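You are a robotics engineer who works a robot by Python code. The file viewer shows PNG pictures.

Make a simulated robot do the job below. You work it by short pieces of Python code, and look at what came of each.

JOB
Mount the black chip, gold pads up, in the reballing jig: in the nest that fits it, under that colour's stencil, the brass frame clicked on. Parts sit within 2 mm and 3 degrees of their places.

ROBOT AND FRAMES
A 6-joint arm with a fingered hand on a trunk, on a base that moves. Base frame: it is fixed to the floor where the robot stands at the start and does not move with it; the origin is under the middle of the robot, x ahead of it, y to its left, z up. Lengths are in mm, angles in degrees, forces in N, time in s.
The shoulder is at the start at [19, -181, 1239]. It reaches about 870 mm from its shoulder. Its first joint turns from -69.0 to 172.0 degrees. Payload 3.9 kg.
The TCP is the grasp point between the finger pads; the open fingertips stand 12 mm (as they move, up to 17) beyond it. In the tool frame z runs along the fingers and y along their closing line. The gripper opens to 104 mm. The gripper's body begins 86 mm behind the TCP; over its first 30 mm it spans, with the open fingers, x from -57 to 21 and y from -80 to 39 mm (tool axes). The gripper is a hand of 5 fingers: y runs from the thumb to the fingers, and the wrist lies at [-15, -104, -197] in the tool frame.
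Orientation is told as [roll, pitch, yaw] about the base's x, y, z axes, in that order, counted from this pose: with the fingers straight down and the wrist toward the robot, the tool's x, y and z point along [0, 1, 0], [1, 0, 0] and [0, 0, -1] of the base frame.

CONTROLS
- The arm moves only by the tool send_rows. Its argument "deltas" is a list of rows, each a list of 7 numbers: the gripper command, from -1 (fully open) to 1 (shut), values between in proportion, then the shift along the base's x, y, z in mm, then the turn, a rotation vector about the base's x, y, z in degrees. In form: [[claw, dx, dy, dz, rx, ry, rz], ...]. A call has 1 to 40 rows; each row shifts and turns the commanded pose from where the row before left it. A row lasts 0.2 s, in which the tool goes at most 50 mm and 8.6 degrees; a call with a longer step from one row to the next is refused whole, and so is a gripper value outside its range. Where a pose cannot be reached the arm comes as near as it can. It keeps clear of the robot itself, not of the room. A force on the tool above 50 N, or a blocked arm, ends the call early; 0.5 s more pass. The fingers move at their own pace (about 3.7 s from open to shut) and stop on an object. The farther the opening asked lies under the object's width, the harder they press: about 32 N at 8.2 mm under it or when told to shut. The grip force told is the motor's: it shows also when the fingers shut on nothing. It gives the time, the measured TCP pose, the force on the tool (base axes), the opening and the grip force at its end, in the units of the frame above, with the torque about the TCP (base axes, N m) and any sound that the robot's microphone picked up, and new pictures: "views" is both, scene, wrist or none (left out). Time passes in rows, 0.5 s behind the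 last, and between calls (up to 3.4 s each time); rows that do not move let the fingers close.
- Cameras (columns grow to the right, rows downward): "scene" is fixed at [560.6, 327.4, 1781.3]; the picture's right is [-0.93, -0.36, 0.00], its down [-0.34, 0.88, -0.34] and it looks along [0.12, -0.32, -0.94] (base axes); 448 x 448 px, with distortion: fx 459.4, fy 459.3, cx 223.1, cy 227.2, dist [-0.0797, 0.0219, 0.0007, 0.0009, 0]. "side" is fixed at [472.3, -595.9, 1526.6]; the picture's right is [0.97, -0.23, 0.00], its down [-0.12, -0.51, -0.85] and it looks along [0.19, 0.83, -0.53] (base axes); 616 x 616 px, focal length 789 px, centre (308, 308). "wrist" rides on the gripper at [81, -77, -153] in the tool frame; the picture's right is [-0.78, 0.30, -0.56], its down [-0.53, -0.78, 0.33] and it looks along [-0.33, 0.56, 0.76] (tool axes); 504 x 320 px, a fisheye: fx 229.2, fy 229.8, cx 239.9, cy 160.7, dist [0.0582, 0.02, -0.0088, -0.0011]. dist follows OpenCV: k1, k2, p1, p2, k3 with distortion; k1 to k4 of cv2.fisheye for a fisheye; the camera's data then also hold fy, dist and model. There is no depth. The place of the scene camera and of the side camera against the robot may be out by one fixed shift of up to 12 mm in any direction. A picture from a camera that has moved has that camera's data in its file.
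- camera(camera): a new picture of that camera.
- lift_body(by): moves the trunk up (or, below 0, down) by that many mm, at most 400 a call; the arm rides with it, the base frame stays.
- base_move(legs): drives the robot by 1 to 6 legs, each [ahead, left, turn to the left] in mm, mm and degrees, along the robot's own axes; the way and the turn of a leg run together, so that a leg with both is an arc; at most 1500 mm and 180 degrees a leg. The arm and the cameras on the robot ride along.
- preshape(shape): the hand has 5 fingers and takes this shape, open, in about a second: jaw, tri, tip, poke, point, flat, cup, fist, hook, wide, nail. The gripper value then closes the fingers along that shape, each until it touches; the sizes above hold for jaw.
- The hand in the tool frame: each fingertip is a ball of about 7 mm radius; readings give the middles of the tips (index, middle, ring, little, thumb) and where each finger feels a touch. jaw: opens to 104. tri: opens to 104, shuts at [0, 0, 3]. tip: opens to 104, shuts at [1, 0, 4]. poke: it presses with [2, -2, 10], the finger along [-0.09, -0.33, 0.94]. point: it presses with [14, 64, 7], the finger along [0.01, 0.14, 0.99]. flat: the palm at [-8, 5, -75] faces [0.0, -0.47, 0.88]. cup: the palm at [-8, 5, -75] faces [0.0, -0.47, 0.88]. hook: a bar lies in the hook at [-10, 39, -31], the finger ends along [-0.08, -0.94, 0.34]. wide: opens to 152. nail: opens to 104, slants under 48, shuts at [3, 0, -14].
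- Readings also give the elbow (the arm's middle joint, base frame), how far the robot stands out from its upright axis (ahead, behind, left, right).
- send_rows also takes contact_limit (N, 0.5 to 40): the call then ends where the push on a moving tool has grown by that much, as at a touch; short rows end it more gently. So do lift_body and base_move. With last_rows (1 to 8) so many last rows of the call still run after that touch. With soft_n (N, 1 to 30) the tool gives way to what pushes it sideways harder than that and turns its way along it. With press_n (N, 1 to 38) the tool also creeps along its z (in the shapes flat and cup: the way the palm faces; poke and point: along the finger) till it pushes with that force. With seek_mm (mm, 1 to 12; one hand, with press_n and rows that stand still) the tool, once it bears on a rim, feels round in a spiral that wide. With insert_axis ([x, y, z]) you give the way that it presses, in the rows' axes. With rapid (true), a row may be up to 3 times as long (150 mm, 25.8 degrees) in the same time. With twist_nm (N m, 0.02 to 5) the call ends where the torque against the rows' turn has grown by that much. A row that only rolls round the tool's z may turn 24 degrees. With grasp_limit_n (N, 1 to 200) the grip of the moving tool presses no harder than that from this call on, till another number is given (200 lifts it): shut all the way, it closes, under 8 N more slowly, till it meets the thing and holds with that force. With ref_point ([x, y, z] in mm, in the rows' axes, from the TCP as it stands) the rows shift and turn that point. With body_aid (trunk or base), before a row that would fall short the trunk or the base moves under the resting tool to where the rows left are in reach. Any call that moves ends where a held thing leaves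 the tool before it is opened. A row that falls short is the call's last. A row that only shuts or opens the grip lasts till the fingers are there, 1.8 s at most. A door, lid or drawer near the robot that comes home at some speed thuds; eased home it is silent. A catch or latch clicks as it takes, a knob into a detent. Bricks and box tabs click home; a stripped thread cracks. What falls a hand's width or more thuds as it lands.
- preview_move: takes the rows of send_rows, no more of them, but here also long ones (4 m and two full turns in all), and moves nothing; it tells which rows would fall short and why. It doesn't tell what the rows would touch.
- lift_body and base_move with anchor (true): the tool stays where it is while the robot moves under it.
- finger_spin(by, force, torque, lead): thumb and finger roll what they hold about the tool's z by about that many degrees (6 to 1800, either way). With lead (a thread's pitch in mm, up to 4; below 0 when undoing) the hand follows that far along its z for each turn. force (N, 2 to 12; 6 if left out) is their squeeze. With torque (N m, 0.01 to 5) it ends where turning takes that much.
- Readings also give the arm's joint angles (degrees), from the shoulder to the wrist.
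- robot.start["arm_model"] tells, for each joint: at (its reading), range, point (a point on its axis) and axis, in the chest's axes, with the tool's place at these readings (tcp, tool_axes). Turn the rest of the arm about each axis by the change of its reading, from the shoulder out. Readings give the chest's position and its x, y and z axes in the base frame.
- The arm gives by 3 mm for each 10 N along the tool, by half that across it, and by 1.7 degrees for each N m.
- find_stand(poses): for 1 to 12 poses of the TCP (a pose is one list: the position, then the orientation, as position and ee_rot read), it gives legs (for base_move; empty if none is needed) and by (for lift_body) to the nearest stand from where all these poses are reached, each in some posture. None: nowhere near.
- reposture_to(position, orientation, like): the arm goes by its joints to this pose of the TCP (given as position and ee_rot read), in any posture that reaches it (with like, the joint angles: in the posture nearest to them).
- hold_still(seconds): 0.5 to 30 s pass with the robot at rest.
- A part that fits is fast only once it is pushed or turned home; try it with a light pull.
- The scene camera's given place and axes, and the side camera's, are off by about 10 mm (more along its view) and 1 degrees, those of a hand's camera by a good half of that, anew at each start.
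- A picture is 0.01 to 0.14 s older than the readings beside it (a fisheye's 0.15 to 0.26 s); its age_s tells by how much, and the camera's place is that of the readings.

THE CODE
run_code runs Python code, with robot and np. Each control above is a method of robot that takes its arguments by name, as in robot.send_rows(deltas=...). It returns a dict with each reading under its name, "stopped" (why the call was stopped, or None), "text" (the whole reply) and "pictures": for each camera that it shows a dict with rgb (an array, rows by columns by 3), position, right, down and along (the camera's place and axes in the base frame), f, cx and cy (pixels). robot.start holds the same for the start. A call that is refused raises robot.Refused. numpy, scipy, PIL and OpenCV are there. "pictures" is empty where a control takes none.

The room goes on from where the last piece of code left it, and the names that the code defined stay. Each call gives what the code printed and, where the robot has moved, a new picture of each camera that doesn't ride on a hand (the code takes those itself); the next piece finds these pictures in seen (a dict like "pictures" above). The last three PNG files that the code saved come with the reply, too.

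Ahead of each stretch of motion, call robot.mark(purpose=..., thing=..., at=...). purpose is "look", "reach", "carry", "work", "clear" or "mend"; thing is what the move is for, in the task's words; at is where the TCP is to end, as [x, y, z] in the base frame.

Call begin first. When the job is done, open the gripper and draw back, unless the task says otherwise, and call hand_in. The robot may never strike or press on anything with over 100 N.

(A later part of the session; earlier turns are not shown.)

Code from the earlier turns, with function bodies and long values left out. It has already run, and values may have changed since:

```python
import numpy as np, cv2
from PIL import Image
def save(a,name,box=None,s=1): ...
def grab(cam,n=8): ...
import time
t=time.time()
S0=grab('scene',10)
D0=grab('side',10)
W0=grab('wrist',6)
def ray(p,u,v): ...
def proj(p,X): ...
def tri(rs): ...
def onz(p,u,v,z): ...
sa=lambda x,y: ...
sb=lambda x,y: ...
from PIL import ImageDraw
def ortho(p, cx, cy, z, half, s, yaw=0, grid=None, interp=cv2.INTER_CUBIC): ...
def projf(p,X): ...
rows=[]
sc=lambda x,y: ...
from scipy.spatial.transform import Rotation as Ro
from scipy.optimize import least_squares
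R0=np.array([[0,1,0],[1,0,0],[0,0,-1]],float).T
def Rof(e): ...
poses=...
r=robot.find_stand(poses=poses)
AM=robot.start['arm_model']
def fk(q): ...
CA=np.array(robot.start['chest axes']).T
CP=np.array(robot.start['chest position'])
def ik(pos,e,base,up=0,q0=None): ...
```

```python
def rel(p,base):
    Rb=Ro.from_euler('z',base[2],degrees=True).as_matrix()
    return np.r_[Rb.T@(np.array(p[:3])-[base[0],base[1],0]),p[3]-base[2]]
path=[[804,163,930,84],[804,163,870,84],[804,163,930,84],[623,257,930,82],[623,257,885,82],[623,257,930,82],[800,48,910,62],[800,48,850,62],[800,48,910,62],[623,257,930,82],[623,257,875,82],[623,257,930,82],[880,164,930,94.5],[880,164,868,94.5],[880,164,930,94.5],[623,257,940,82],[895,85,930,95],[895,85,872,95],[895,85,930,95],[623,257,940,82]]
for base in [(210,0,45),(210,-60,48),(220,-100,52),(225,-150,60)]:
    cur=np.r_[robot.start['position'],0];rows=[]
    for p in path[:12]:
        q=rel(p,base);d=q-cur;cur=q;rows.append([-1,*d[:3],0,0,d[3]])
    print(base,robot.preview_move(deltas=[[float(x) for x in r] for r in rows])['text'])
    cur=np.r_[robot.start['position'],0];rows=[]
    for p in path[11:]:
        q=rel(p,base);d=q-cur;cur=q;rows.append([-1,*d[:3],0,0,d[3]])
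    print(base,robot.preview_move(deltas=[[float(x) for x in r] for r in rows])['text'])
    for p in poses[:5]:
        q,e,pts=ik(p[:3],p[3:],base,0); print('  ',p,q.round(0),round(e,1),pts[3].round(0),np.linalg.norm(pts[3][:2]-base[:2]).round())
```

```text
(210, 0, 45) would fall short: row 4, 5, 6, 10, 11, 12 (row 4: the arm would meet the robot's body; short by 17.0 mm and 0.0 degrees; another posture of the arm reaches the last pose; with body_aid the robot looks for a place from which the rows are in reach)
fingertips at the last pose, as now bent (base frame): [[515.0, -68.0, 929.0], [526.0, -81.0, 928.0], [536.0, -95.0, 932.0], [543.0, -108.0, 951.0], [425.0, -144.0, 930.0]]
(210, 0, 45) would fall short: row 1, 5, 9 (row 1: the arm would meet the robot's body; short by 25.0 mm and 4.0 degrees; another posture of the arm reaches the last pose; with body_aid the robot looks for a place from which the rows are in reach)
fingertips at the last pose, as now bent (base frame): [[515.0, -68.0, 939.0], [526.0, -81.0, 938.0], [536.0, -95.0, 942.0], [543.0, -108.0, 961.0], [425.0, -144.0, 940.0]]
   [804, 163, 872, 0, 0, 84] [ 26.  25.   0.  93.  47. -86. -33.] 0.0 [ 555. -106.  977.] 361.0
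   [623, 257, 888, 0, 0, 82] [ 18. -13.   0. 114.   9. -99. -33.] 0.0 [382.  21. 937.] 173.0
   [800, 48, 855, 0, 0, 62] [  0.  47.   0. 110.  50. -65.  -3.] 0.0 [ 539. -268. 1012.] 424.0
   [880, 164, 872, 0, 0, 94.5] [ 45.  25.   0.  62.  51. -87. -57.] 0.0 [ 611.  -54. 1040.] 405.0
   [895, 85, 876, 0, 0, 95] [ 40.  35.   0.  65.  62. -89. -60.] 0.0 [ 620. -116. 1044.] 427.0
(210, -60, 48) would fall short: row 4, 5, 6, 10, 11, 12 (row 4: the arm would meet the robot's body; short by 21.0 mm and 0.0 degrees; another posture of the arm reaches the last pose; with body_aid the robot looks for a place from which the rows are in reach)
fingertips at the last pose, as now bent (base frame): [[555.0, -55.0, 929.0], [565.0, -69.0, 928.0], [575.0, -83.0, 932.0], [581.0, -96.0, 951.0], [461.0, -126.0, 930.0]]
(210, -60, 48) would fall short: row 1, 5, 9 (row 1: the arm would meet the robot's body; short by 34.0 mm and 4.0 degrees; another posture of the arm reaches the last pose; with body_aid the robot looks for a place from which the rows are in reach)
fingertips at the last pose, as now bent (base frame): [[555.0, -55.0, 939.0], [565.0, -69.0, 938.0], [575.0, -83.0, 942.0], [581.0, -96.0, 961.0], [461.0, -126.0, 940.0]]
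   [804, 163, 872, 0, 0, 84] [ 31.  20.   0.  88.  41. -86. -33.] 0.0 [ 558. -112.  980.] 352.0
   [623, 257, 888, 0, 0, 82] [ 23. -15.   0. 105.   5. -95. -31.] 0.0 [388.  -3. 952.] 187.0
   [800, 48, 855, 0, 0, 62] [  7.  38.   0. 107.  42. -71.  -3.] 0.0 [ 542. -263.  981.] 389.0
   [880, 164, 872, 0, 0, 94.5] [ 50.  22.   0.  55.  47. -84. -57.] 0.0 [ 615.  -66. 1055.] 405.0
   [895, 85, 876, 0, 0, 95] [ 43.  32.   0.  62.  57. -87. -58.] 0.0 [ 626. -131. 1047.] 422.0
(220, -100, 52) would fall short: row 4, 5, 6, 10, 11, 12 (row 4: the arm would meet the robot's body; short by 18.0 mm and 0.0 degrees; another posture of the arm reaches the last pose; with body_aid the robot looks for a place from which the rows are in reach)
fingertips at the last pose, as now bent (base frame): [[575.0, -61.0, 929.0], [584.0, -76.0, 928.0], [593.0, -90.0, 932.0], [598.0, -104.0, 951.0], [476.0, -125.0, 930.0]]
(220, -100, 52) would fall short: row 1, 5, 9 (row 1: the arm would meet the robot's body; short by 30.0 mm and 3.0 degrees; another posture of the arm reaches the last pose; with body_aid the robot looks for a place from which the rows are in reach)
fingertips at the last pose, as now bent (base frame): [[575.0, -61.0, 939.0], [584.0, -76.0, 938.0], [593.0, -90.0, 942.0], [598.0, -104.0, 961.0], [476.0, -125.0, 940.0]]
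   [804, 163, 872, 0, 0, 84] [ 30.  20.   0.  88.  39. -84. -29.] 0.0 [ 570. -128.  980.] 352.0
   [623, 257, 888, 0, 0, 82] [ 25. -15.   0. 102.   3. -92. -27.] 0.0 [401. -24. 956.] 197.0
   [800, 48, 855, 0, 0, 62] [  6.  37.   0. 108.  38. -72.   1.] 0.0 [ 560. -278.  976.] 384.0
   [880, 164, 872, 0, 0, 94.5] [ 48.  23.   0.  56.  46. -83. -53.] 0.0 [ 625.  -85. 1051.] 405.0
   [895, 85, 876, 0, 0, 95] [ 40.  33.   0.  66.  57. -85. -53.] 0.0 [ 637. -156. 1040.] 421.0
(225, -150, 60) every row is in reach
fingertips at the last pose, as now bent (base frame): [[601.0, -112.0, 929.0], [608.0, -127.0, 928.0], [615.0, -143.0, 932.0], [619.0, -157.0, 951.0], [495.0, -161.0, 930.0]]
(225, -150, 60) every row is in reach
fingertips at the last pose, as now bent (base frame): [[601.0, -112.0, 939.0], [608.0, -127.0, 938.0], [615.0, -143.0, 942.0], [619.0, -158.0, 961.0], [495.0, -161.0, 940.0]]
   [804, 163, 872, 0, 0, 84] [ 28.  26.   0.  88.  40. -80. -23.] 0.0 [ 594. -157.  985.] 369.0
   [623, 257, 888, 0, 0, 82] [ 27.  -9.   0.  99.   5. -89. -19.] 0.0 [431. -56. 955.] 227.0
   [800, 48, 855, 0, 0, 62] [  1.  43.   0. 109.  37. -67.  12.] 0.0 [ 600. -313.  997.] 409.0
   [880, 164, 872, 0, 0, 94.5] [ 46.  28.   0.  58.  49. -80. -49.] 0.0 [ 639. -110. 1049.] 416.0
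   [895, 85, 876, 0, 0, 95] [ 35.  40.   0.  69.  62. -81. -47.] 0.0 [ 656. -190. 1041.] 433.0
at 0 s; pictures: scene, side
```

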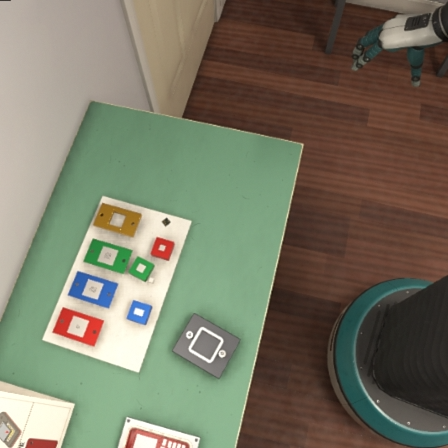

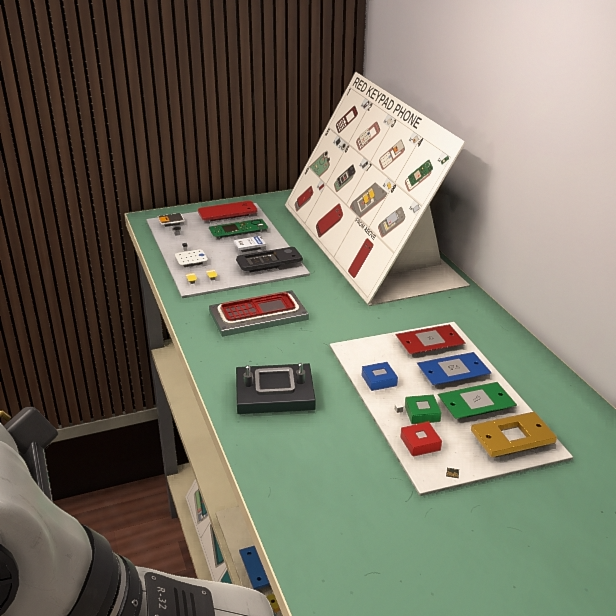

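```python
test=[[804,163,930,84],[623,257,940,82],[608,257,940,85],[593,257,940,85],[578,257,940,85],[608,272,880,85],[800,48,920,62],[790,35,920,58],[790,35,845,58],[910,100,880,98],[895,180,865,98]]
for base in [(225,-150,60),(225,-150,65),(220,-130,65),(210,-150,64),(225,-170,68)]:
    cur=np.r_[robot.start['position'],0];rows=[]
    for p in test:
        q=rel(p,base);d=q-cur;cur=q;rows.append([-1,*d[:3],0,0,d[3]])
    print(base,robot.preview_move(deltas=[[float(x) for x in r] for r in rows])['text'].split('\n')[0])
    for p in poses[:5]:
        q,e,pts=ik(p[:3],p[3:],base,0); print('  ',p,q.round(0),round(e,1),pts[3].round(0),np.linalg.norm(pts[3][:2]-base[:2]).round())
```

```text
(225, -150, 60) would fall short: row 4, 5, 6 (row 4: the arm would meet the robot's body; short by 7.0 mm and 0.0 degrees; another posture of the arm reaches the last pose; with body_aid the robot looks for a place from which the rows are in reach)
   [804, 163, 872, 0, 0, 84] [ 28.  26.   0.  88.  40. -80. -23.] 0.0 [ 594. -157.  985.] 369.0
   [623, 257, 888, 0, 0, 82] [ 27.  -9.   0.  99.   5. -89. -19.] 0.0 [431. -56. 955.] 227.0
   [800, 48, 855, 0, 0, 62] [  1.  43.   0. 109.  37. -67.  12.] 0.0 [ 600. -313.  997.] 409.0
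   [880, 164, 872, 0, 0, 94.5] [ 46.  28.   0.  58.  49. -80. -49.] 0.0 [ 639. -110. 1049.] 416.0
   [895, 85, 876, 0, 0, 95] [ 35.  40.   0.  69.  62. -81. -47.] 0.0 [ 656. -190. 1041.] 433.0
(225, -150, 65) would fall short: row 7, 8, 9 (row 7: the arm can't take that pose from this posture; short by 22.0 mm and 2.0 degrees; another posture of the arm reaches the last pose; with body_aid the robot looks for a place from which the rows are in reach)
   [804, 163, 872, 0, 0, 84] [ 21.  35.   0.  92.  46. -76. -17.] 0.0 [ 619. -182.  993.] 395.0
   [623, 257, 888, 0, 0, 82] [ 24.  -2.   0. 103.   9. -90. -14.] 0.0 [453. -68. 944.] 242.0
   [800, 48, 855, 0, 0, 62] [-13.  60.   0. 112.  40. -53.  28.] 0.0 [ 649. -343. 1070.] 466.0
   [880, 164, 872, 0, 0, 94.5] [ 38.  36.   0.  65.  55. -78. -44.] 0.0 [ 652. -128. 1042.] 427.0
   [895, 85, 876, 0, 0, 95] [ 25.  50.   0.  74.  71. -75. -43.] 0.0 [ 673. -215. 1054.] 452.0
(220, -130, 65) would fall short: row 7, 8, 9, 10 (row 7: the arm can't take that pose from this posture; short by 53.0 mm and 4.0 degrees; another posture of the arm reaches the last pose; with body_aid the robot looks for a place from which the rows are in reach)
   [804, 163, 872, 0, 0, 84] [ 18.  39.   0.  95.  50. -74. -16.] 0.0 [ 623. -189. 1001.] 407.0
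   [623, 257, 888, 0, 0, 82] [ 21.   1.   0. 107.  11. -91. -13.] 0.0 [456. -66. 937.] 245.0
   [800, 48, 855, 0, 0, 62] [-25.  73.   0. 113.  39. -40.  40.] 0.0 [ 670. -339. 1138.] 496.0
   [880, 164, 872, 0, 0, 94.5] [ 35.  40.   0.  67.  59. -78. -44.] 0.0 [ 652. -129. 1042.] 432.0
   [895, 85, 876, 0, 0, 95] [ 21.  53.   0.  75.  75. -73. -43.] 0.0 [ 672. -216. 1063.] 460.0
(210, -150, 64) would fall short: row 7, 8 (row 7: the arm can't take that pose from this posture; short by 6.0 mm and 1.0 degrees; another posture of the arm reaches the last pose; with body_aid the robot looks for a place from which the rows are in reach)
   [804, 163, 872, 0, 0, 84] [ 25.  34.   0.  88.  46. -76. -20.] 0.0 [ 604. -172.  997.] 395.0
   [623, 257, 888, 0, 0, 82] [ 26.  -0.   0. 101.  10. -89. -15.] 0.0 [449. -67. 948.] 253.0
   [800, 48, 855, 0, 0, 62] [ -8.  56.   0. 109.  42. -56.  21.] 0.0 [ 626. -334. 1051.] 455.0
   [880, 164, 872, 0, 0, 94.5] [ 44.  35.   0.  57.  53. -78. -49.] 0.0 [ 639. -111. 1056.] 431.0
   [895, 85, 876, 0, 0, 95] [ 31.  47.   0.  68.  68. -77. -47.] 0.0 [ 657. -194. 1055.] 449.0
(225, -170, 68) would fall short: row 7, 8, 9 (row 7: the arm can't take that pose from this posture; short by 33.0 mm and 3.0 degrees; another posture of the arm reaches the last pose; with body_aid the robot looks for a place from which the rows are in reach)
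   [804, 163, 872, 0, 0, 84] [ 20.  37.   0.  91.  47. -74. -15.] 0.0 [ 628. -191.  999.] 403.0
   [623, 257, 888, 0, 0, 82] [ 25.   1.   0. 102.  10. -88. -11.] 0.0 [465. -78. 946.] 257.0
   [800, 48, 855, 0, 0, 62] [-17.  63.   0. 112.  39. -49.  34.] 0.0 [ 667. -348. 1090.] 477.0
   [880, 164, 872, 0, 0, 94.5] [ 38.  39.   0.  64.  56. -76. -43.] 0.0 [ 657. -135. 1046.] 433.0
   [895, 85, 876, 0, 0, 95] [ 23.  52.   0.  74.  73. -72. -41.] 0.0 [ 680. -224. 1061.] 458.0
at 0 s; pictures: scene, side
```

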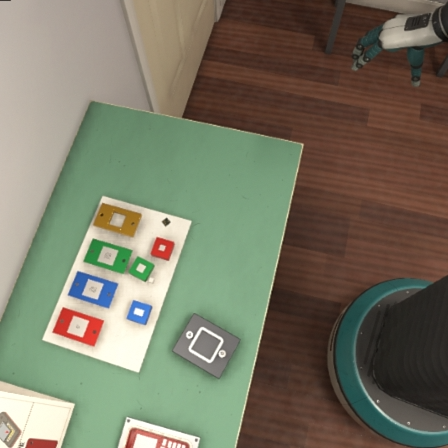

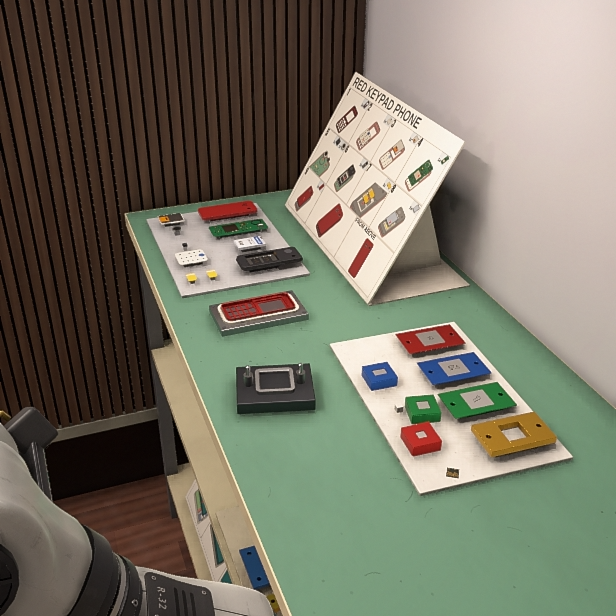

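```python
robot.mark(purpose='reach',thing='green nest',at=[712,124,1065])
r=robot.base_move(legs=[[105,-248,61.5]]); print(r['text'])
LOG=[]
def look(tag,n=6,fixed=True):
    w=grab('wrist',n); rr=robot.camera(camera='wrist')
    e={'tag':tag,'w':w,'r':{k:v for k,v in rr.items() if k!='pictures'}}
    if fixed: e['s']=grab('scene',3); e['d']=grab('side',3)
    LOG.append(e); return e
e=look('stand'); print(e['r'])
save(e['w']['rgb'],'a.png',None,2.5)
```

```text
time_s: 3.2
position: [712.1, 110.7, 1065.3]
ee_rot: [0.1, 0.0, 60.9]
wrist_force: [0.9, -0.1, -0.3]
moment: [0.03, 0.04, 0.0]
opening: 103.6
finger_force: 0.1
shape: jaw
fingertips: [[5.8, 57.4, 3.1], [-10.6, 58.5, 3.7], [-28.1, 58.3, 0.0], [-43.2, 57.2, -19.2], [0.5, -58.7, 1.8]]
joint angles: [33.9, 26.6, 0.0, 124.0, 29.4, -115.1, 16.0]
elbow: [592.8, -140.2, 1001.7]
trunk travel left (down, up): [-344.0, 113.0]
robot x, y, heading: [201.8, -156.9, 60.7]
stands out: [555.0, 301.0, 284.0, 401.0]
chest position: [199.8, -174.5, 1239.9]
chest axes: [[0.4868, 0.8728, -0.0359], [-0.8733, 0.4872, 0.0023], [0.0195, 0.0302, 0.9994]]
{'stopped': None, 'text': 'taken', 'taken': ''}
at 3 s; pictures: scene, side, a.png
```

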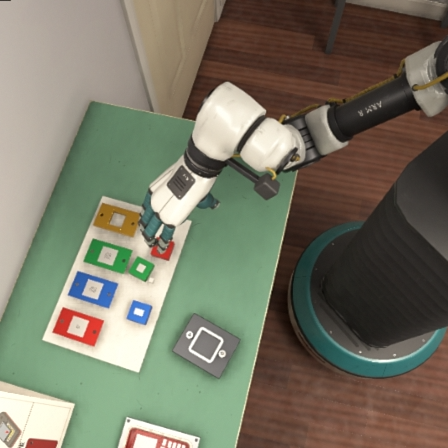

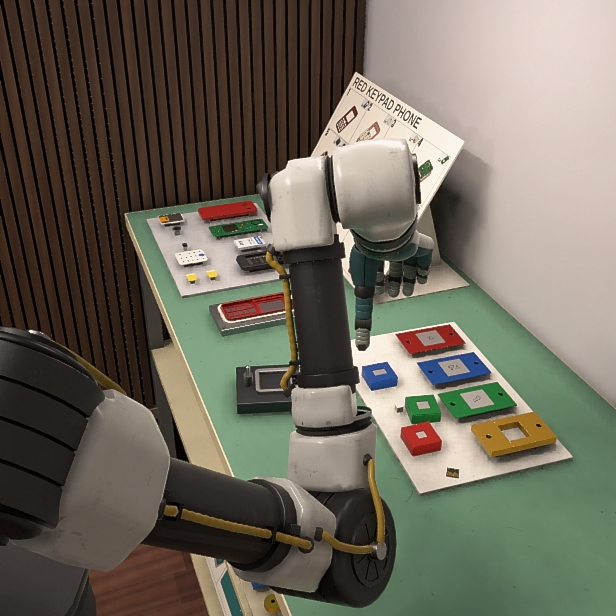

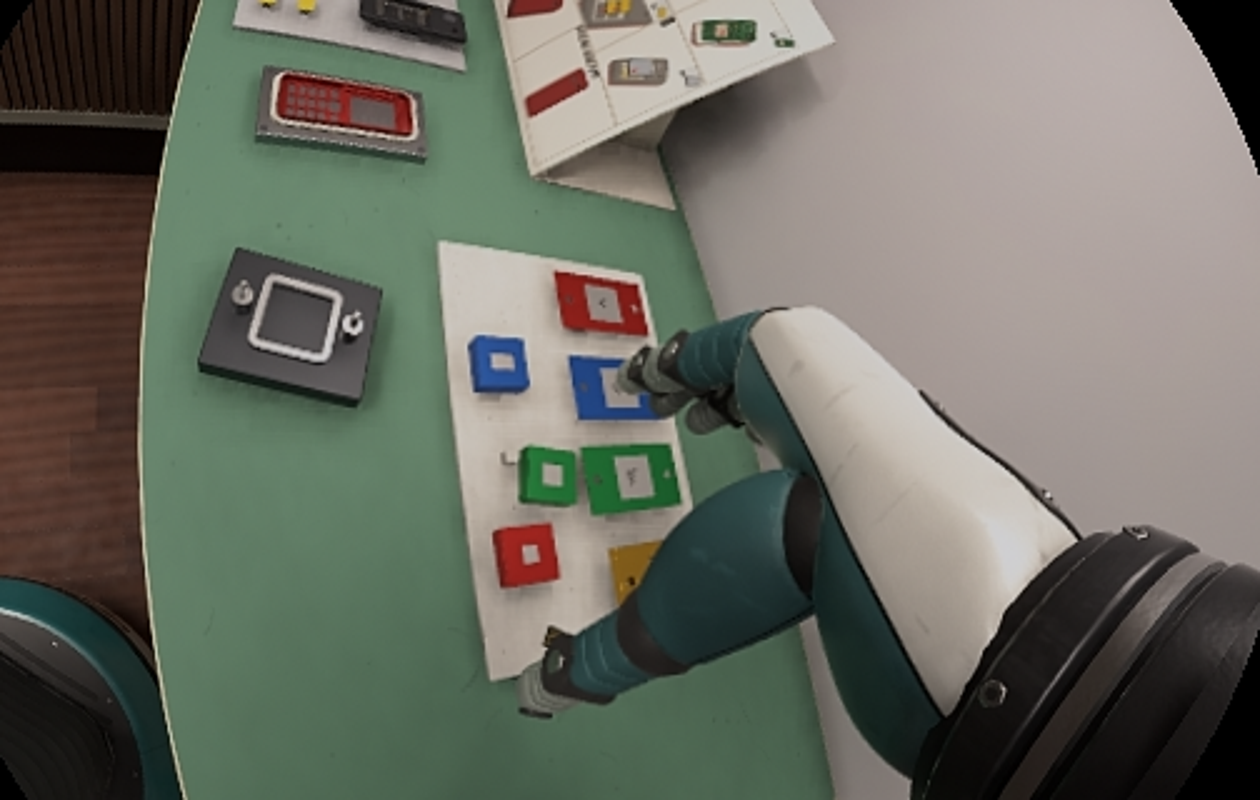

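```python
LOG[-1]['r']={k:v for k,v in r.items() if k!='pictures'}
LAST=r; CLAW=-1.0
def look(tag,n=6,fixed=True):
    e={'tag':tag,'w':grab('wrist',n),'r':{k:v for k,v in LAST.items() if k!='pictures'}}
    if fixed: e['s']=grab('scene',3); e['d']=grab('side',3)
    LOG.append(e); return e
def claw(mm): return float(np.clip(1-2*mm/104.,-1,1))
def brief(r):
    print({k:r.get(k) for k in r if k not in('text','pictures','elbow','stands out','chest axes','chest position','robot x, y, heading')})
def send(rows,**kw):
    global LAST,CLAW
    rows=[[float(x) for x in row] for row in rows]
    LAST=robot.send_rows(deltas=rows,**kw); CLAW=rows[-1][0]; brief(LAST); return LAST
def plan(way,e=None,c=None,v=35,n=None,start=None,ease=True,rot_span=(0,1)):
    # smooth path through the waypoints (corners rounded), orientation slerped on the way
    p0=np.array(LAST['position'] if start is None else start,float)
    pts=np.vstack([p0,np.atleast_2d(np.array(way,float))])
    for _ in range(3):
        if len(pts)>2:
            q=[pts[0]]
            for i in range(1,len(pts)-1):
                a,b=pts[i-1]-pts[i],pts[i+1]-pts[i]; m=0.3*min(np.linalg.norm(a),np.linalg.norm(b))
                q+= [pts[i]+a/np.linalg.norm(a)*m,pts[i]+b/np.linalg.norm(b)*m]
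            pts=np.array(q+[pts[-1]])
    s=np.r_[0,np.cumsum(np.linalg.norm(np.diff(pts,axis=0),axis=1))]
    rv=np.zeros(3) if e is None else Ro.from_matrix(Rof(e)@Rof(LAST['ee_rot']).T).as_rotvec(degrees=True)
    k=1.5 if ease else 1
    if n is None: n=int(max(1,np.ceil(k*s[-1]/v),np.ceil(k*np.linalg.norm(rv)/7/(rot_span[1]-rot_span[0]))))
    t=np.linspace(0,1,n+1); u=3*t*t-2*t**3 if ease else t
    P_=np.stack([np.interp(u*s[-1],s,pts[:,i]) for i in range(3)],1)
    w=np.clip((u-rot_span[0])/(rot_span[1]-rot_span[0]),0,1)
    cc=CLAW if c is None else c
    return [[cc,*(P_[i+1]-P_[i]),*(rv*(w[i+1]-w[i]))] for i in range(n)]
robot.mark(purpose='reach',thing='green nest',at=[798,160,935])
LAST=robot.preshape(shape='tri'); brief(LAST)
send(plan([798,160,935],[0,0,84],claw(54),v=45))
e=look('above nest'); save(e['w']['rgb'],'a.png',None,2.5)
```

```text
{'stopped': None, 'time_s': 4.1, 'position': [712.7, 111.1, 1065.3], 'ee_rot': [0.1, 0.2, 60.8], 'wrist_force': [0.3, 0.6, 0.2], 'moment': [-0.01, 0.01, -0.02], 'opening': 102.2, 'finger_force': 0.0, 'shape': 'tri', 'fingertips': [[7.9, 58.2, 3.0], [-9.2, 59.0, 4.3], [-25.0, -8.0, -50.5], [-36.5, -8.4, -56.0], [0.5, -58.7, 1.8]], 'joint angles': [33.8, 26.7, 0.0, 123.9, 29.5, -114.9, 16.0], 'trunk travel left (down, up)': [-344.0, 113.0]}
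{'stopped': None, 'time_s': 6.5, 'position': [796.0, 158.6, 938.0], 'ee_rot': [0.2, -0.3, 84.2], 'wrist_force': [-0.6, -0.6, 0.0], 'moment': [0.01, 0.0, 0.0], 'opening': 53.6, 'finger_force': 0.1, 'shape': 'tri', 'fingertips': [[8.3, 32.5, 4.4], [-9.4, 34.1, 4.3], [-24.8, -7.1, -55.5], [-35.0, -8.3, -62.0], [-0.3, -35.0, 3.5]], 'joint angles': [32.6, 29.9, 0.0, 92.4, 43.7, -87.4, -18.4], "joints allow a turn about the tool's z of": [140.0, -70.0], 'trunk travel left (down, up)': [-344.0, 113.0]}
at 7 s; pictures: scene, side, a.png
```

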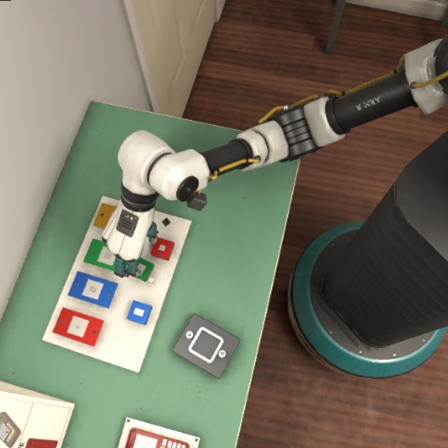

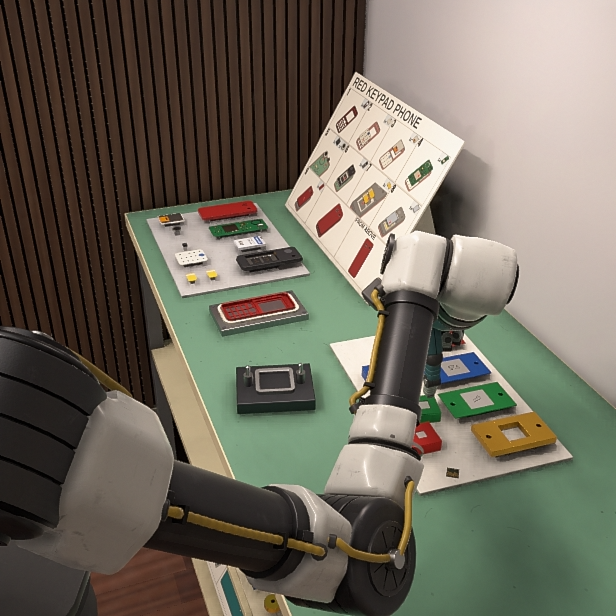

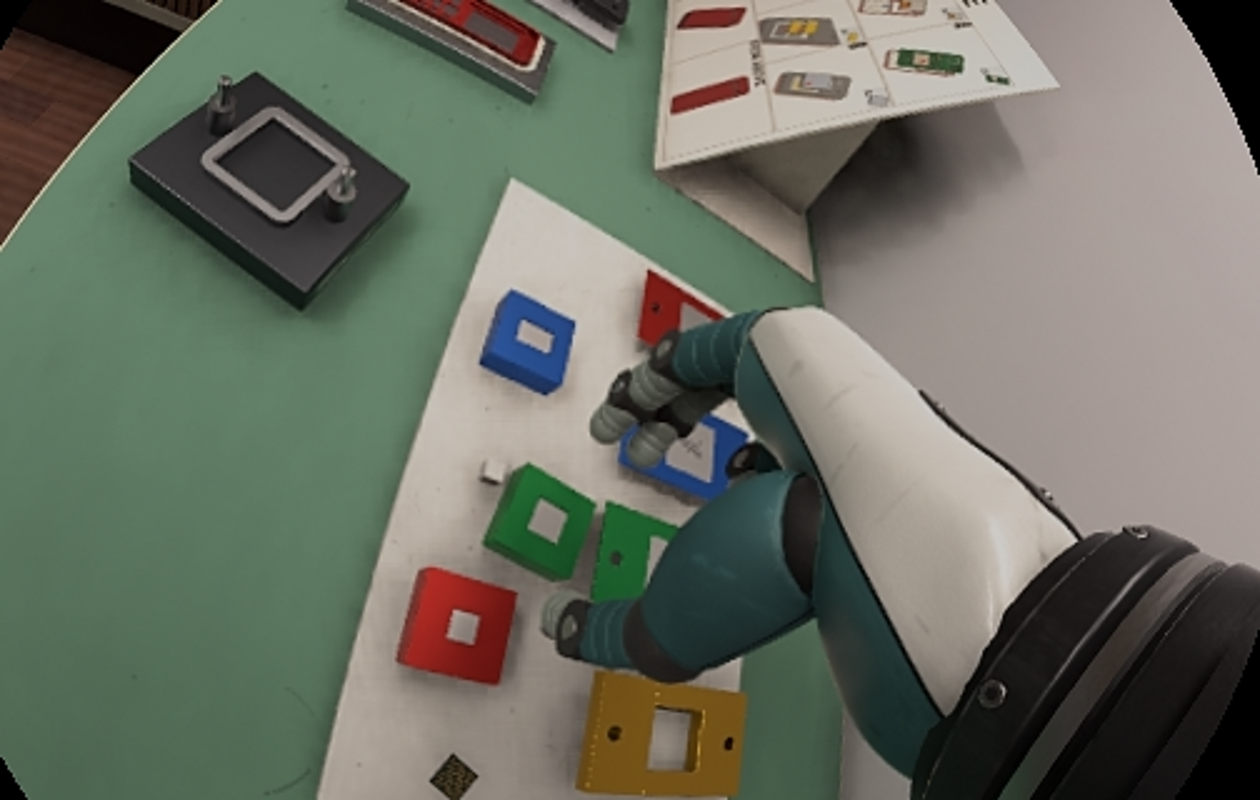

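```python
def camR(p): return np.stack([p['right'],p['down'],p['along']],1)
def orth(M):
    U,_,V=np.linalg.svd(M); return U@V
Rs=Rof(robot.start['ee_rot']); RTC=orth(Rs.T@camR(W0)); TTC=Rs.T@(W0['position']-robot.start['position'])
def tcp_of(w):
    R=orth(camR(w))@RTC.T; return w['position']-R@TTC,R
def eul(R): return Ro.from_matrix(R@R0.T).as_euler('xyz',degrees=True)
print(TTC,RTC)
for e in LOG:
    t,R=tcp_of(e['w']); print(t,eul(R),e['r']['position'],e['r']['ee_rot'],[np.abs(a-e['w']['rgb']).mean().round(2) for a in e['w']['stack']])
def corr(p,x):
    R=orth(camR(p)); R2=R@Ro.from_rotvec(np.radians(x[3:6])).as_matrix()
    q=dict(p); q['position']=p['position']+R@x[:3]; q['right'],q['down'],q['along']=R2.T
    if len(x)>6: q['f']=p['f']*(1+x[6]/100); q['fy']=p.get('fy',p['f'])*(1+x[6]/100)
    return q
s25=lambda x,y:(x/2.5-.5,y/2.5-.5)
OBS=[]
for n,a,b in [('mat1',(450,872),(809,205)),('mat2',(1138,707),(363,79)),('mat3',(603,97),(62,798)),('mat4',(45,198),(545,963)),('chip',(597,777),(681,209)),('red',(457,606),(661,339)),('green',(465,472),(555,440)),('blue',(268,323),(545,661)),('fh1',(758,614),(514,217)),('fh2',(984,565),(359,175)),('gh1',(597,468),(469,403)),('gh2',(811,424),(311,355)),('bh1',(497,323),(394,571)),('rh1',(397,189),(322,759))]:
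    OBS+=[(D0,'d',n,sa(*a)),(S0,'s',n,sb(*b))]
for n,a,b in [('pinL',(229,210),(960,867)),('pinR',(752,190),(797,773)),('j1',(122,588),(1052,797)),('j2',(903,545),(822,665)),('j3',(848,184),(711,853)),('j4',(112,224),(945,993))]:
    OBS+=[(D0,'d',n,sc(*a)),(S0,'s',n,sb(*b))]
for n,a in dict(mat4=(439,241),mat1=(489,680),mat3=(641,275),red=(531,554),green=(552,475),blue=(503,361),gh1=(599,479),bh1=(585,386),rh1=(570,299),fh1=(631,581),j1=(199,359),j2=(361,396),j3=(383,288),j4=(237,247)).items(): OBS.append((LOG[0]['w'],'w',n,s25(*a)))
for n,a in dict(mat4=(511,178),red=(462,627),green=(547,521),blue=(535,336),gh1=(615,558),rh1=(655,308),fh1=(614,733),fh2=(729,743),chip=(454,777),j1=(130,160),j2=(304,292),j3=(409,185),j4=(255,72),pinL=(225,80),pinR=(347,172)).items(): OBS.append((LOG[1]['w'],'w',n,s25(*a)))
OBS+=[(W0,'w','mat1',(98.5,21)),(W0,'w','chip',(106,7))]
names=sorted({o[2] for o in OBS})
X0=np.array([tri([ray(o[0],*o[3]) for o in OBS if o[2]==n])[0] for n in names])
ci={'w':0,'s':6,'d':12}
def res(x):
    X=x[18:].reshape(-1,3); out=[]
    for p,c,n,uv in OBS: out+=list((projf(corr(p,x[ci[c]:ci[c]+6]),X[names.index(n)])[0]-uv)/0.4)
    return np.r_[out,x[:3]/3.5,x[3:6]/.4,x[6:9]/8,x[9:12]/.7,x[12:15]/8,x[15:18]/.7]
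s=least_squares(res,np.r_[np.zeros(18),X0.ravel()],loss='soft_l1')
sd=np.sqrt(np.diag(np.linalg.inv(s.jac.T@s.jac)))
print(s.x[:18].reshape(3,6),sd[:18].reshape(3,6),np.sqrt(np.mean(s.fun[:-18]**2))*.4)
for i,n in enumerate(names): print(n,s.x[18+3*i:21+3*i],sd[18+3*i:21+3*i])
CW,CS,CD=s.x[:6].copy(),s.x[6:12].copy(),s.x[12:18].copy()
e=LOG[-1]; t,R=tcp_of(e['w']); tips=np.array(e['r']['fingertips'])@R.T+t
def overlay(p,pts,box,s,name,rad=None,lines=None):
    im=Image.fromarray(np.clip(p['rgb'],0,255).astype(np.uint8)).crop(box); im=im.resize((im.width*s,im.height*s),Image.BICUBIC); d=ImageDraw.Draw(im)
    f=lambda X:(projf(p,X)+.5-box[:2])*s
    for X in pts:
        u,v=f(X)[0]; d.ellipse([u-2,v-2,u+2,v+2],fill='red')
        if rad:
            a=X-p['position'];a/=np.linalg.norm(a);b=np.cross(a,[0,1,.1]);b/=np.linalg.norm(b);c=np.cross(a,b);th=np.linspace(0,6.2832,40)
            d.line([tuple(q) for q in f(X+rad*(np.outer(np.cos(th),b)+np.outer(np.sin(th),c)))],fill='yellow')
    for L in lines or []: d.line([tuple(q) for q in f(L)],fill='yellow')
    im.save(name)
overlay(corr(e['w'],CW),tips,(180,120,320,290),6,'a.png',7)
overlay(corr(e['d'],CD),tips,(400,310,490,410),8,'b.png',7)
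overlay(corr(e['s'],CS),tips,(100,210,180,290),8,'c.png',7)
```

```text
[  81.03  -78.47 -152.08] [[-0.77 -0.54 -0.34]
 [ 0.3  -0.78  0.56]
 [-0.56  0.33  0.76]]
[ 712.22  113.06 1066.93] [ 0.26 -0.05 60.92] [712.1, 110.7, 1065.3] [0.1, 0.0, 60.9] [np.float64(0.56), np.float64(5.34), np.float64(5.6), np.float64(1.44), np.float64(0.66), np.float64(2.16)]
[796.17 158.45 938.49] [ 0.42 -0.41 84.19] [796.0, 158.6, 938.0] [0.2, -0.3, 84.2] [np.float64(6.86), np.float64(0.95), np.float64(0.67), np.float64(4.56), np.float64(8.9), np.float64(9.93)]
[[  1.61   2.97   1.03  -0.14  -0.21  -0.01]
 [  2.78   1.74  -6.25  -0.26  -0.57   0.19]
 [  1.65   9.17 -16.56   0.43   0.22   0.04]] [[2.69 2.45 2.99 0.23 0.24 0.15]
 [5.96 5.93 4.41 0.33 0.37 0.25]
 [5.23 6.45 3.69 0.31 0.26 0.17]] 0.20701611704247025
bh1 [853.05 244.1  861.25] [1.91 2.01 4.04]
blue [779.3  254.79 865.59] [1.72 1.73 3.92]
chip [810.31  52.61 849.42] [1.94 1.75 3.83]
fh1 [870.96  87.04 867.29] [1.96 1.97 3.86]
fh2 [943.7   92.69 867.07] [2.13 2.22 3.94]
gh1 [855.78 167.45 860.68] [1.86 1.92 3.92]
gh2 [928.11 173.07 860.48] [2.01 2.22 4.03]
green [813.72 169.42 864.77] [1.8  1.79 3.89]
j1 [570.44 230.79 863.23] [1.63 1.17 3.82]
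j2 [674.7  215.24 864.13] [1.67 1.46 3.83]
j3 [687.18 299.6  864.29] [1.63 1.51 3.9 ]
j4 [582.11 314.98 863.56] [1.61 1.32 3.92]
mat1 [759.24  29.89 847.01] [1.93 1.75 3.79]
mat2 [970.23  46.2  847.9 ] [2.24 2.41 4.06]
mat3 [943.82 377.64 851.36] [2.11 2.41 4.43]
mat4 [733.88 362.05 850.36] [1.7  1.78 4.09]
pinL [592.77 270.7  894.69] [1.61 1.33 3.81]
pinR [664.39 260.61 893.16] [1.63 1.49 3.83]
red [790.39 112.84 864.14] [1.83 1.71 3.84]
rh1 [847.03 323.54 861.72] [1.83 2.02 4.08]
at 7 s; pictures: a.png, b.png, c.png
```

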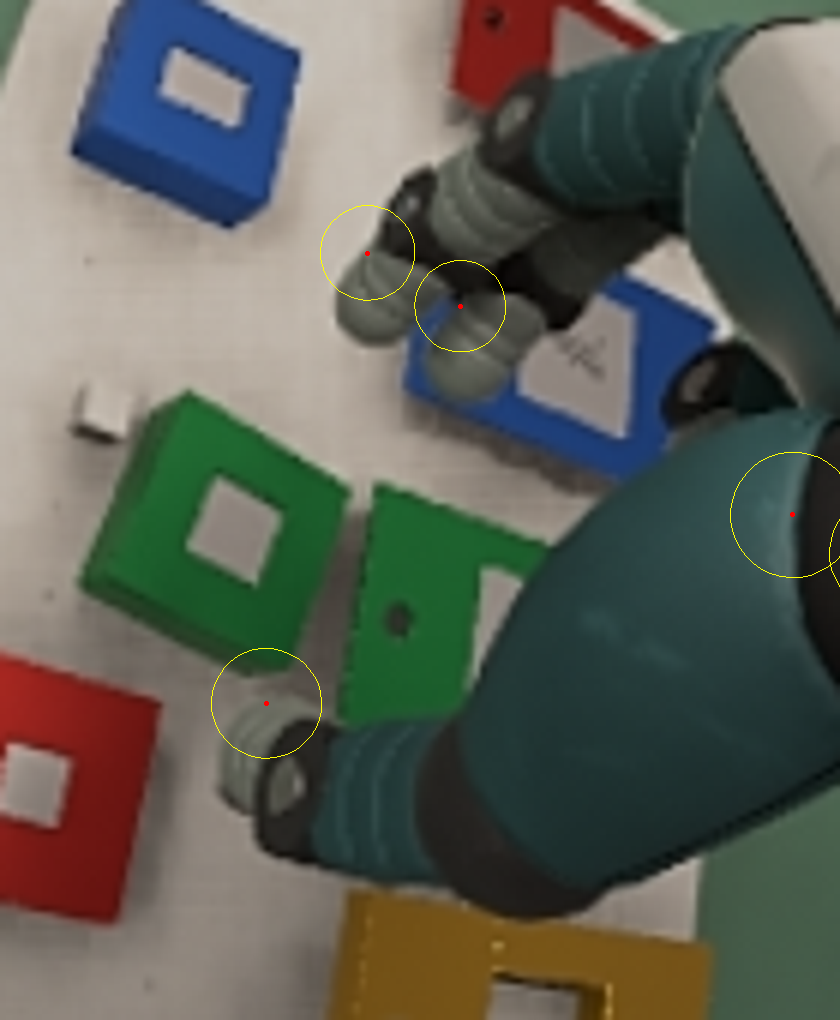

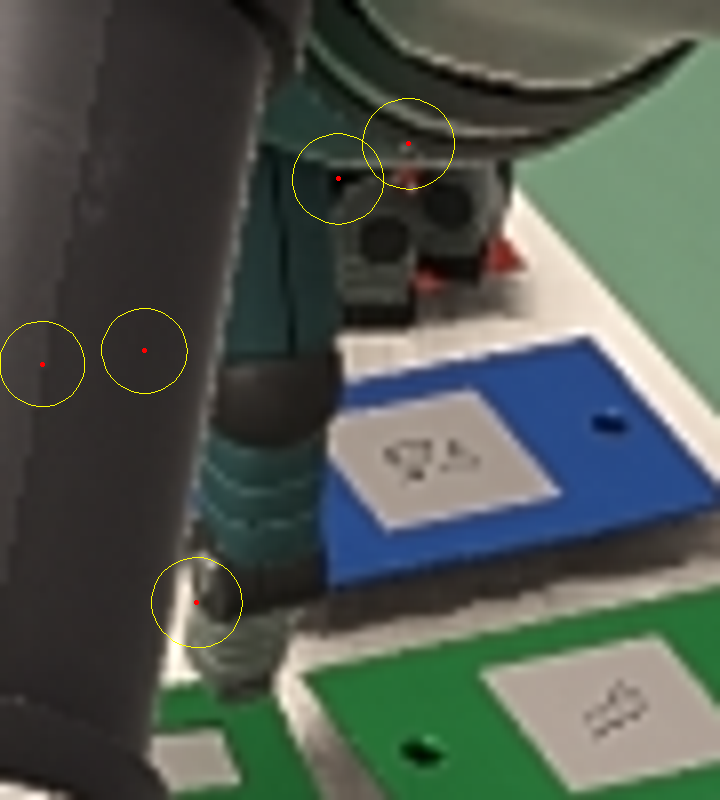

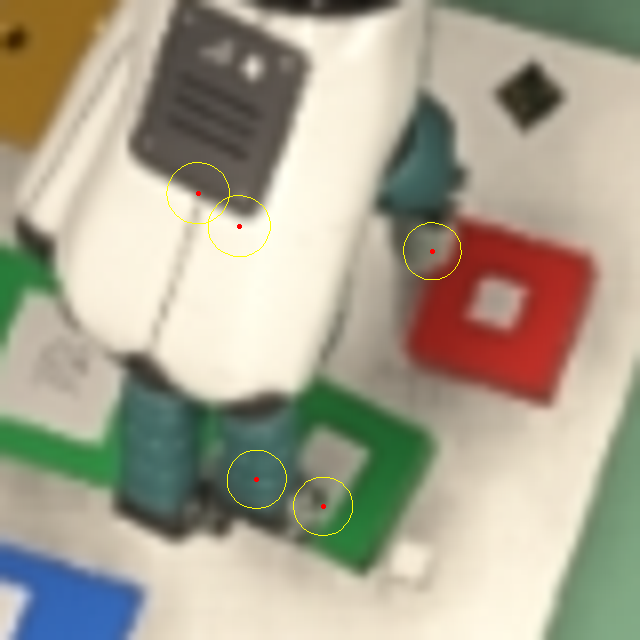

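```python
e=LOG[-1]
g=[cv2.cvtColor(a.astype(np.float32),cv2.COLOR_RGB2GRAY) for a in e['w']['stack']]
for a in g: print(a.mean(),cv2.phaseCorrelate(g[0][10:300,30:240],a[10:300,30:240]))
for i in range(3):
    p=robot.camera(camera='wrist')['pictures']['wrist']; print(p['position'],p['right'].tolist(),p['along'].tolist())
print(e['w']['position'])
for en in LOG+[{'w':W0,'r':robot.start}]:
    R=Rof(en['r']['ee_rot']); print(R.T@(en['w']['position']-en['r']['position']), Ro.from_matrix(orth(R.T@camR(en['w']))@RTC.T).as_rotvec(degrees=True))
e=LOG[0]; t,R=tcp_of(e['w']); tips=np.array(e['r']['fingertips'])@R.T+t
overlay(e['w'],tips,(180,120,320,300),6,'a.png',7)
overlay(e['d'],tips,(340,250,440,360),8,'b.png',7)
overlay(e['s'],tips,(130,180,230,270),8,'c.png',7)
```

```text
101.57952 ((0.0, 0.0), 1.0)
109.449295 ((0.0042532460901583136, 0.004560696226207028), 1.005454276520529)
109.03855 ((-0.0036854141816320407, 0.002371093914860012), 1.00219096419252)
113.251465 ((0.00044028281848795814, -0.007809678388781549), 1.002097398130982)
99.492165 ((0.005592980701550232, 0.004937559852464801), 1.0041067736531482)
118.75573 ((-0.000915758986920423, 0.0024535868639077307), 1.0044624186150821)
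[ 708.6   87.4 1090.6] [0.8039, 0.212, 0.5557] [0.3865, 0.524, -0.7589]
[ 708.6   87.4 1090.6] [0.8039, 0.212, 0.5557] [0.3865, 0.524, -0.7589]
[ 708.6   87.4 1090.6] [0.8039, 0.212, 0.5557] [0.3865, 0.524, -0.7589]
[ 708.6   87.4 1090.6]
[  81.62  -76.52 -153.86] [-0.05  0.16 -0.02]
[  80.29  -78.87 -152.74] [-0.11  0.22  0.01]
[  81.03  -78.47 -152.08] [0. 0. 0.]
at 7 s; pictures: a.png, b.png, c.png
```

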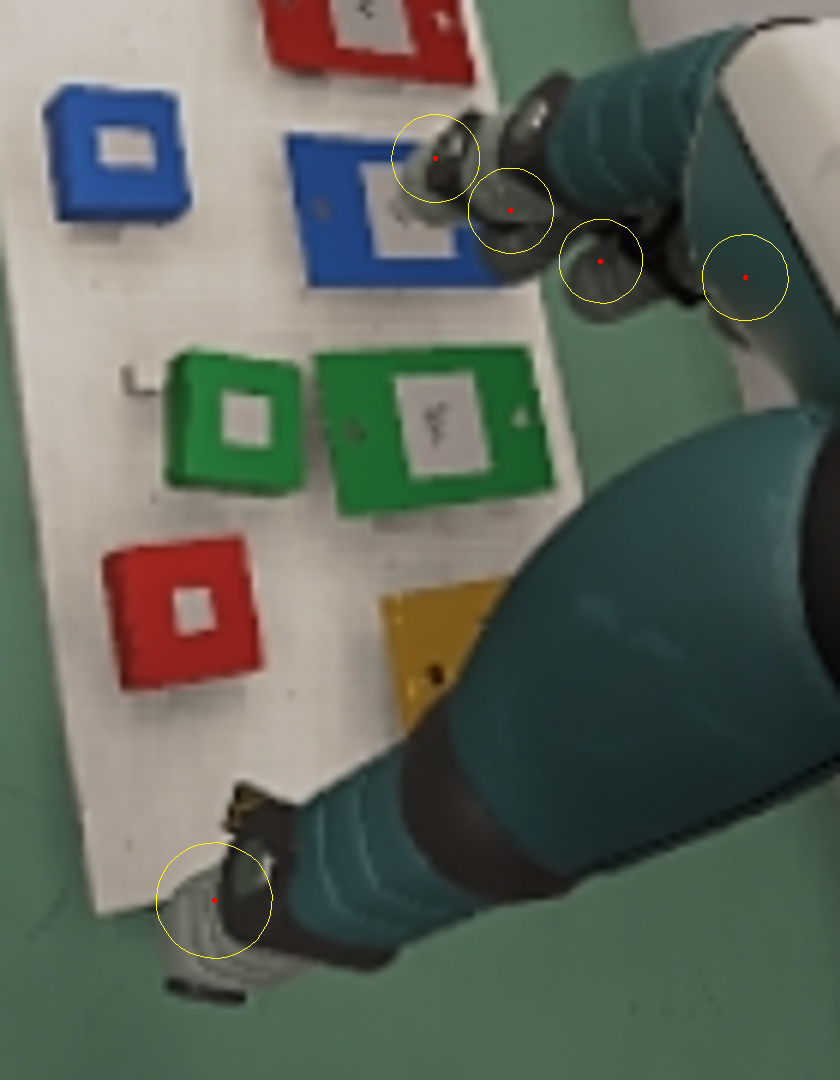

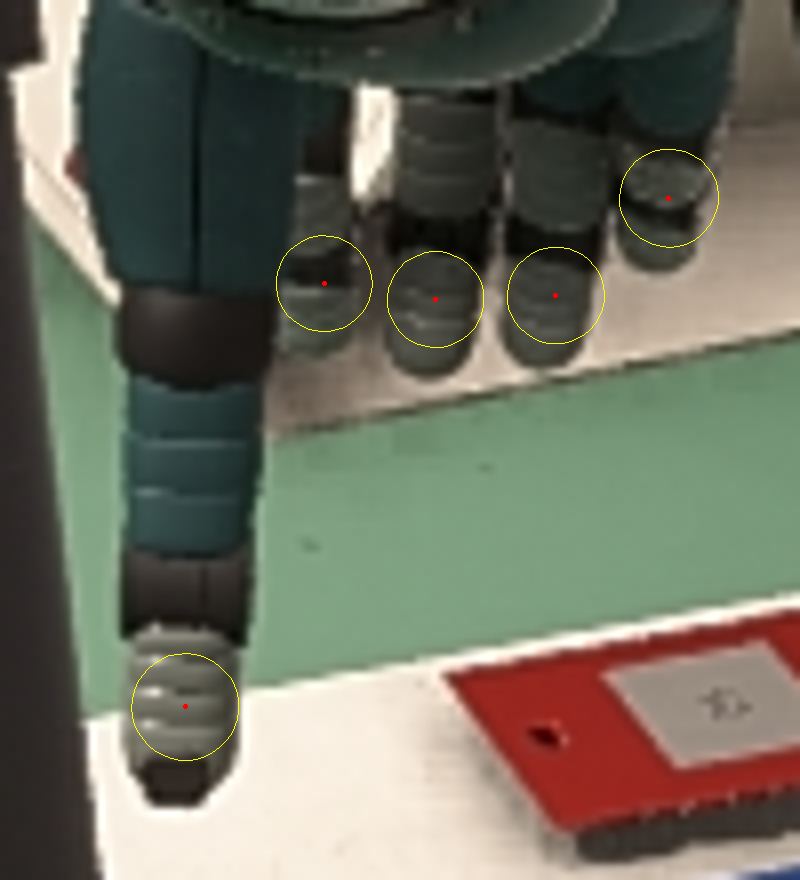

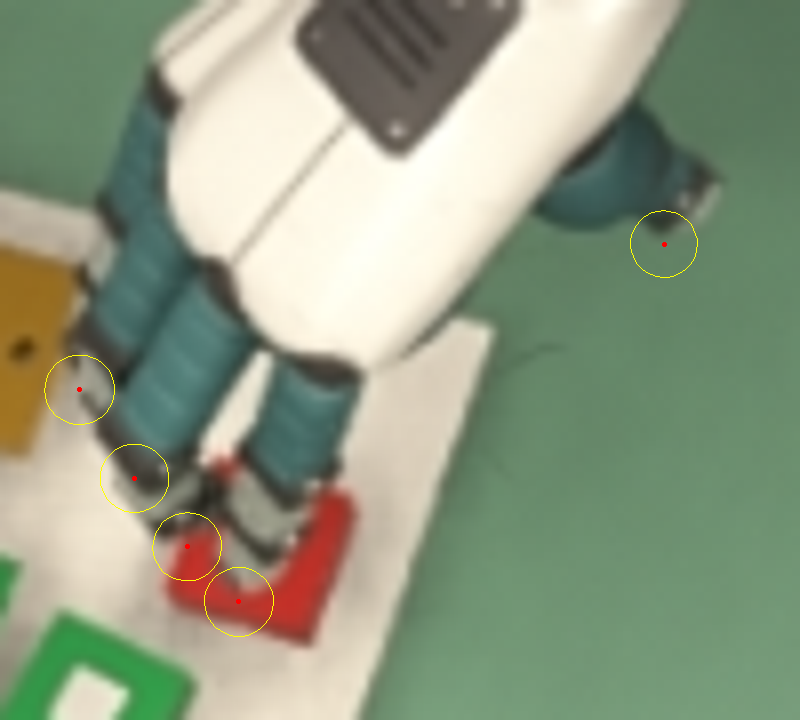

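```python
TTC=np.array([81,-77.5,-153.]); 
RTC=orth(sum(Rof(en['r']['ee_rot']).T@camR(en['w']) for en in LOG+[{'w':W0,'r':robot.start}]))
def pose_of(e,d=None):
    t,R=tcp_of(e['w']); t=(t+np.array(e['r']['position']))/2; R=orth(R+Rof(e['r']['ee_rot']))
    if d is not None: t=t+d[:3]; R=Ro.from_rotvec(np.radians(d[3:6])).as_matrix()@R
    return t,R
def wcam(w,t,R,cw):
    q=dict(w); Rc=R@RTC; q['position']=t+R@TTC+Rc@cw[:3]
    q['right'],q['down'],q['along']=(Rc@Ro.from_rotvec(np.radians(cw[3:6])).as_matrix()).T; return q
px=lambda box,s:(lambda x,y:(box[0]+x/s-.5,box[1]+y/s-.5))
TOBS=[]
f=px((180,120),6)
for i,a in [(0,(425,185)),(1,(512,240)),(2,(608,285)),(4,(218,937))]: TOBS.append((0,'w',i,f(*a)))
for i,a in [(0,(382,299)),(1,(472,357)),(4,(273,760))]: TOBS.append((1,'w',i,f(*a)))
f=px((340,250),8)
for i,a in [(0,(312,312)),(1,(430,333)),(2,(547,324)),(3,(657,228)),(4,(180,745))]: TOBS.append((0,'d',i,f(*a)))
TOBS.append((1,'d',4,px((400,310),8)(236,652)))
f=px((130,180),8)
for i,a in [(0,(250,565)),(4,(688,200))]: TOBS.append((0,'s',i,f(*a)))
OB2=[(0 if o[0] is LOG[0]['w'] else 1,)+o[1:] for o in OBS if o[0] is not W0]
def res(x):
    X=x[30:].reshape(-1,3); out=[]
    ps=[pose_of(LOG[k],x[18+6*k:24+6*k]) for k in range(2)]
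    ws=[wcam(LOG[k]['w'],*ps[k],x[:6]) for k in range(2)]; fx={'s':corr(S0,x[6:12]),'d':corr(D0,x[12:18])}
    for k,c,n,uv in OB2: out+=list((projf(ws[k] if c=='w' else fx[c],X[names.index(n)])[0]-uv)/0.35)
    for k,c,i,uv in TOBS: out+=list((projf(ws[k] if c=='w' else fx[c],ps[k][0]+ps[k][1]@LOG[k]['r']['fingertips'][i])[0]-uv)/1.0)
    z=lambda n:X[names.index(n),2]
    for g in (['mat1','mat2','mat3','mat4'],['red','green','blue'],['gh1','gh2','bh1','rh1'],['j1','j2','j3','j4']):
        zz=np.array([z(n) for n in g]); out+=list((zz-zz.mean())/.2)
    sg=np.array([.8,.8,.8,.15,.15,.15])
    return np.r_[out,x[:3]/3.5,x[3:6]/.4,x[6:9]/8,x[9:12]/.7,x[12:15]/8,x[15:18]/.7,x[18:24]/sg,x[24:30]/sg]
s=least_squares(res,np.r_[np.zeros(30),X0.ravel()],loss='soft_l1')
sd=np.sqrt(np.diag(np.linalg.inv(s.jac.T@s.jac)))
print(s.x[:30].reshape(5,6),sd[:30].reshape(5,6),np.sqrt(np.mean(s.fun[:2*len(OB2)]**2))*.35)
print(s.fun[2*len(OB2):2*len(OB2)+2*len(TOBS)].reshape(-1,2))
for i,n in enumerate(names): print(n,s.x[30+3*i:33+3*i],sd[30+3*i:33+3*i])
CW,CS,CD=s.x[:6].copy(),s.x[6:12].copy(),s.x[12:18].copy()
PT={n:s.x[30+3*i:33+3*i].copy() for i,n in enumerate(names)}
for k in range(2): LOG[k]['dp']=s.x[18+6*k:24+6*k].copy()
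def WC(e): return wcam(e['w'],*pose_of(e,e.get('dp')),CW)
w=WC(LOG[1])
save(np.hstack([ortho(w,PT['green'][0],PT['green'][1]-15,PT['green'][2],(45,50),8,grid=5),ortho(w,*PT['chip'],(15,20),20,grid=5)]),'a.png')
```

```text
[[ 0.93 -4.    1.01 -0.33 -0.48 -0.12]
 [ 1.61  2.85  1.4  -0.44 -0.41  0.05]
 [-1.31 -3.32  1.71 -0.05  0.17  0.08]
 [-0.03  0.14 -0.06 -0.11 -0.02  0.06]
 [ 0.05 -0.18  0.07  0.    0.08 -0.04]] [[0.87 0.99 1.11 0.23 0.21 0.22]
 [4.72 4.8  3.98 0.3  0.31 0.24]
 [3.82 2.38 4.31 0.13 0.23 0.19]
 [0.65 0.66 0.66 0.16 0.13 0.12]
 [0.66 0.68 0.68 0.13 0.15 0.12]] 0.1856974308821593
[[ 2.23 -0.18]
 [ 0.32 -0.74]
 [-0.55  0.12]
 [-0.95 -0.64]
 [-1.18  0.91]
 [-0.77 -0.2 ]
 [ 0.15 -0.18]
 [ 0.56  0.32]
 [-0.2  -0.37]
 [ 0.24  0.18]
 [ 0.6  -0.04]
 [ 0.02 -0.44]
 [ 0.71 -0.63]
 [ 1.54 -1.13]
 [-0.23 -0.26]]
bh1 [846.34 246.3  866.22] [1.35 1.43 1.61]
blue [773.68 256.69 870.71] [1.07 1.32 1.53]
chip [804.06  58.08 856.5 ] [1.14 1.03 1.62]
fh1 [863.7   91.94 873.43] [1.26 1.07 1.6 ]
fh2 [935.24  97.61 872.85] [1.58 1.28 1.7 ]
gh1 [848.84 170.91 866.23] [1.21 1.13 1.6 ]
gh2 [919.82 176.37 866.2 ] [1.53 1.39 1.61]
green [807.38 172.68 870.69] [1.07 1.07 1.53]
j1 [568.38 232.69 869.42] [1.2  1.42 1.57]
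j2 [670.9  217.91 869.48] [1.   1.23 1.57]
j3 [683.06 300.62 869.43] [1.11 1.51 1.57]
j4 [579.74 315.4  869.39] [1.31 1.72 1.57]
mat1 [753.74  35.5  854.6 ] [1.15 1.04 1.66]
mat2 [961.17  51.75 854.59] [1.82 1.42 1.67]
mat3 [935.91 378.21 854.63] [1.9  2.1  1.67]
mat4 [729.02 362.45 854.63] [1.3  1.84 1.66]
pinL [590.45 272.11 899.96] [1.18 1.52 1.53]
pinR [660.8  262.2  898.39] [1.02 1.41 1.56]
red [784.47 117.08 870.69] [1.01 0.95 1.52]
rh1 [840.26 324.41 866.21] [1.42 1.7  1.61]
at 7 s; pictures: a.png
```

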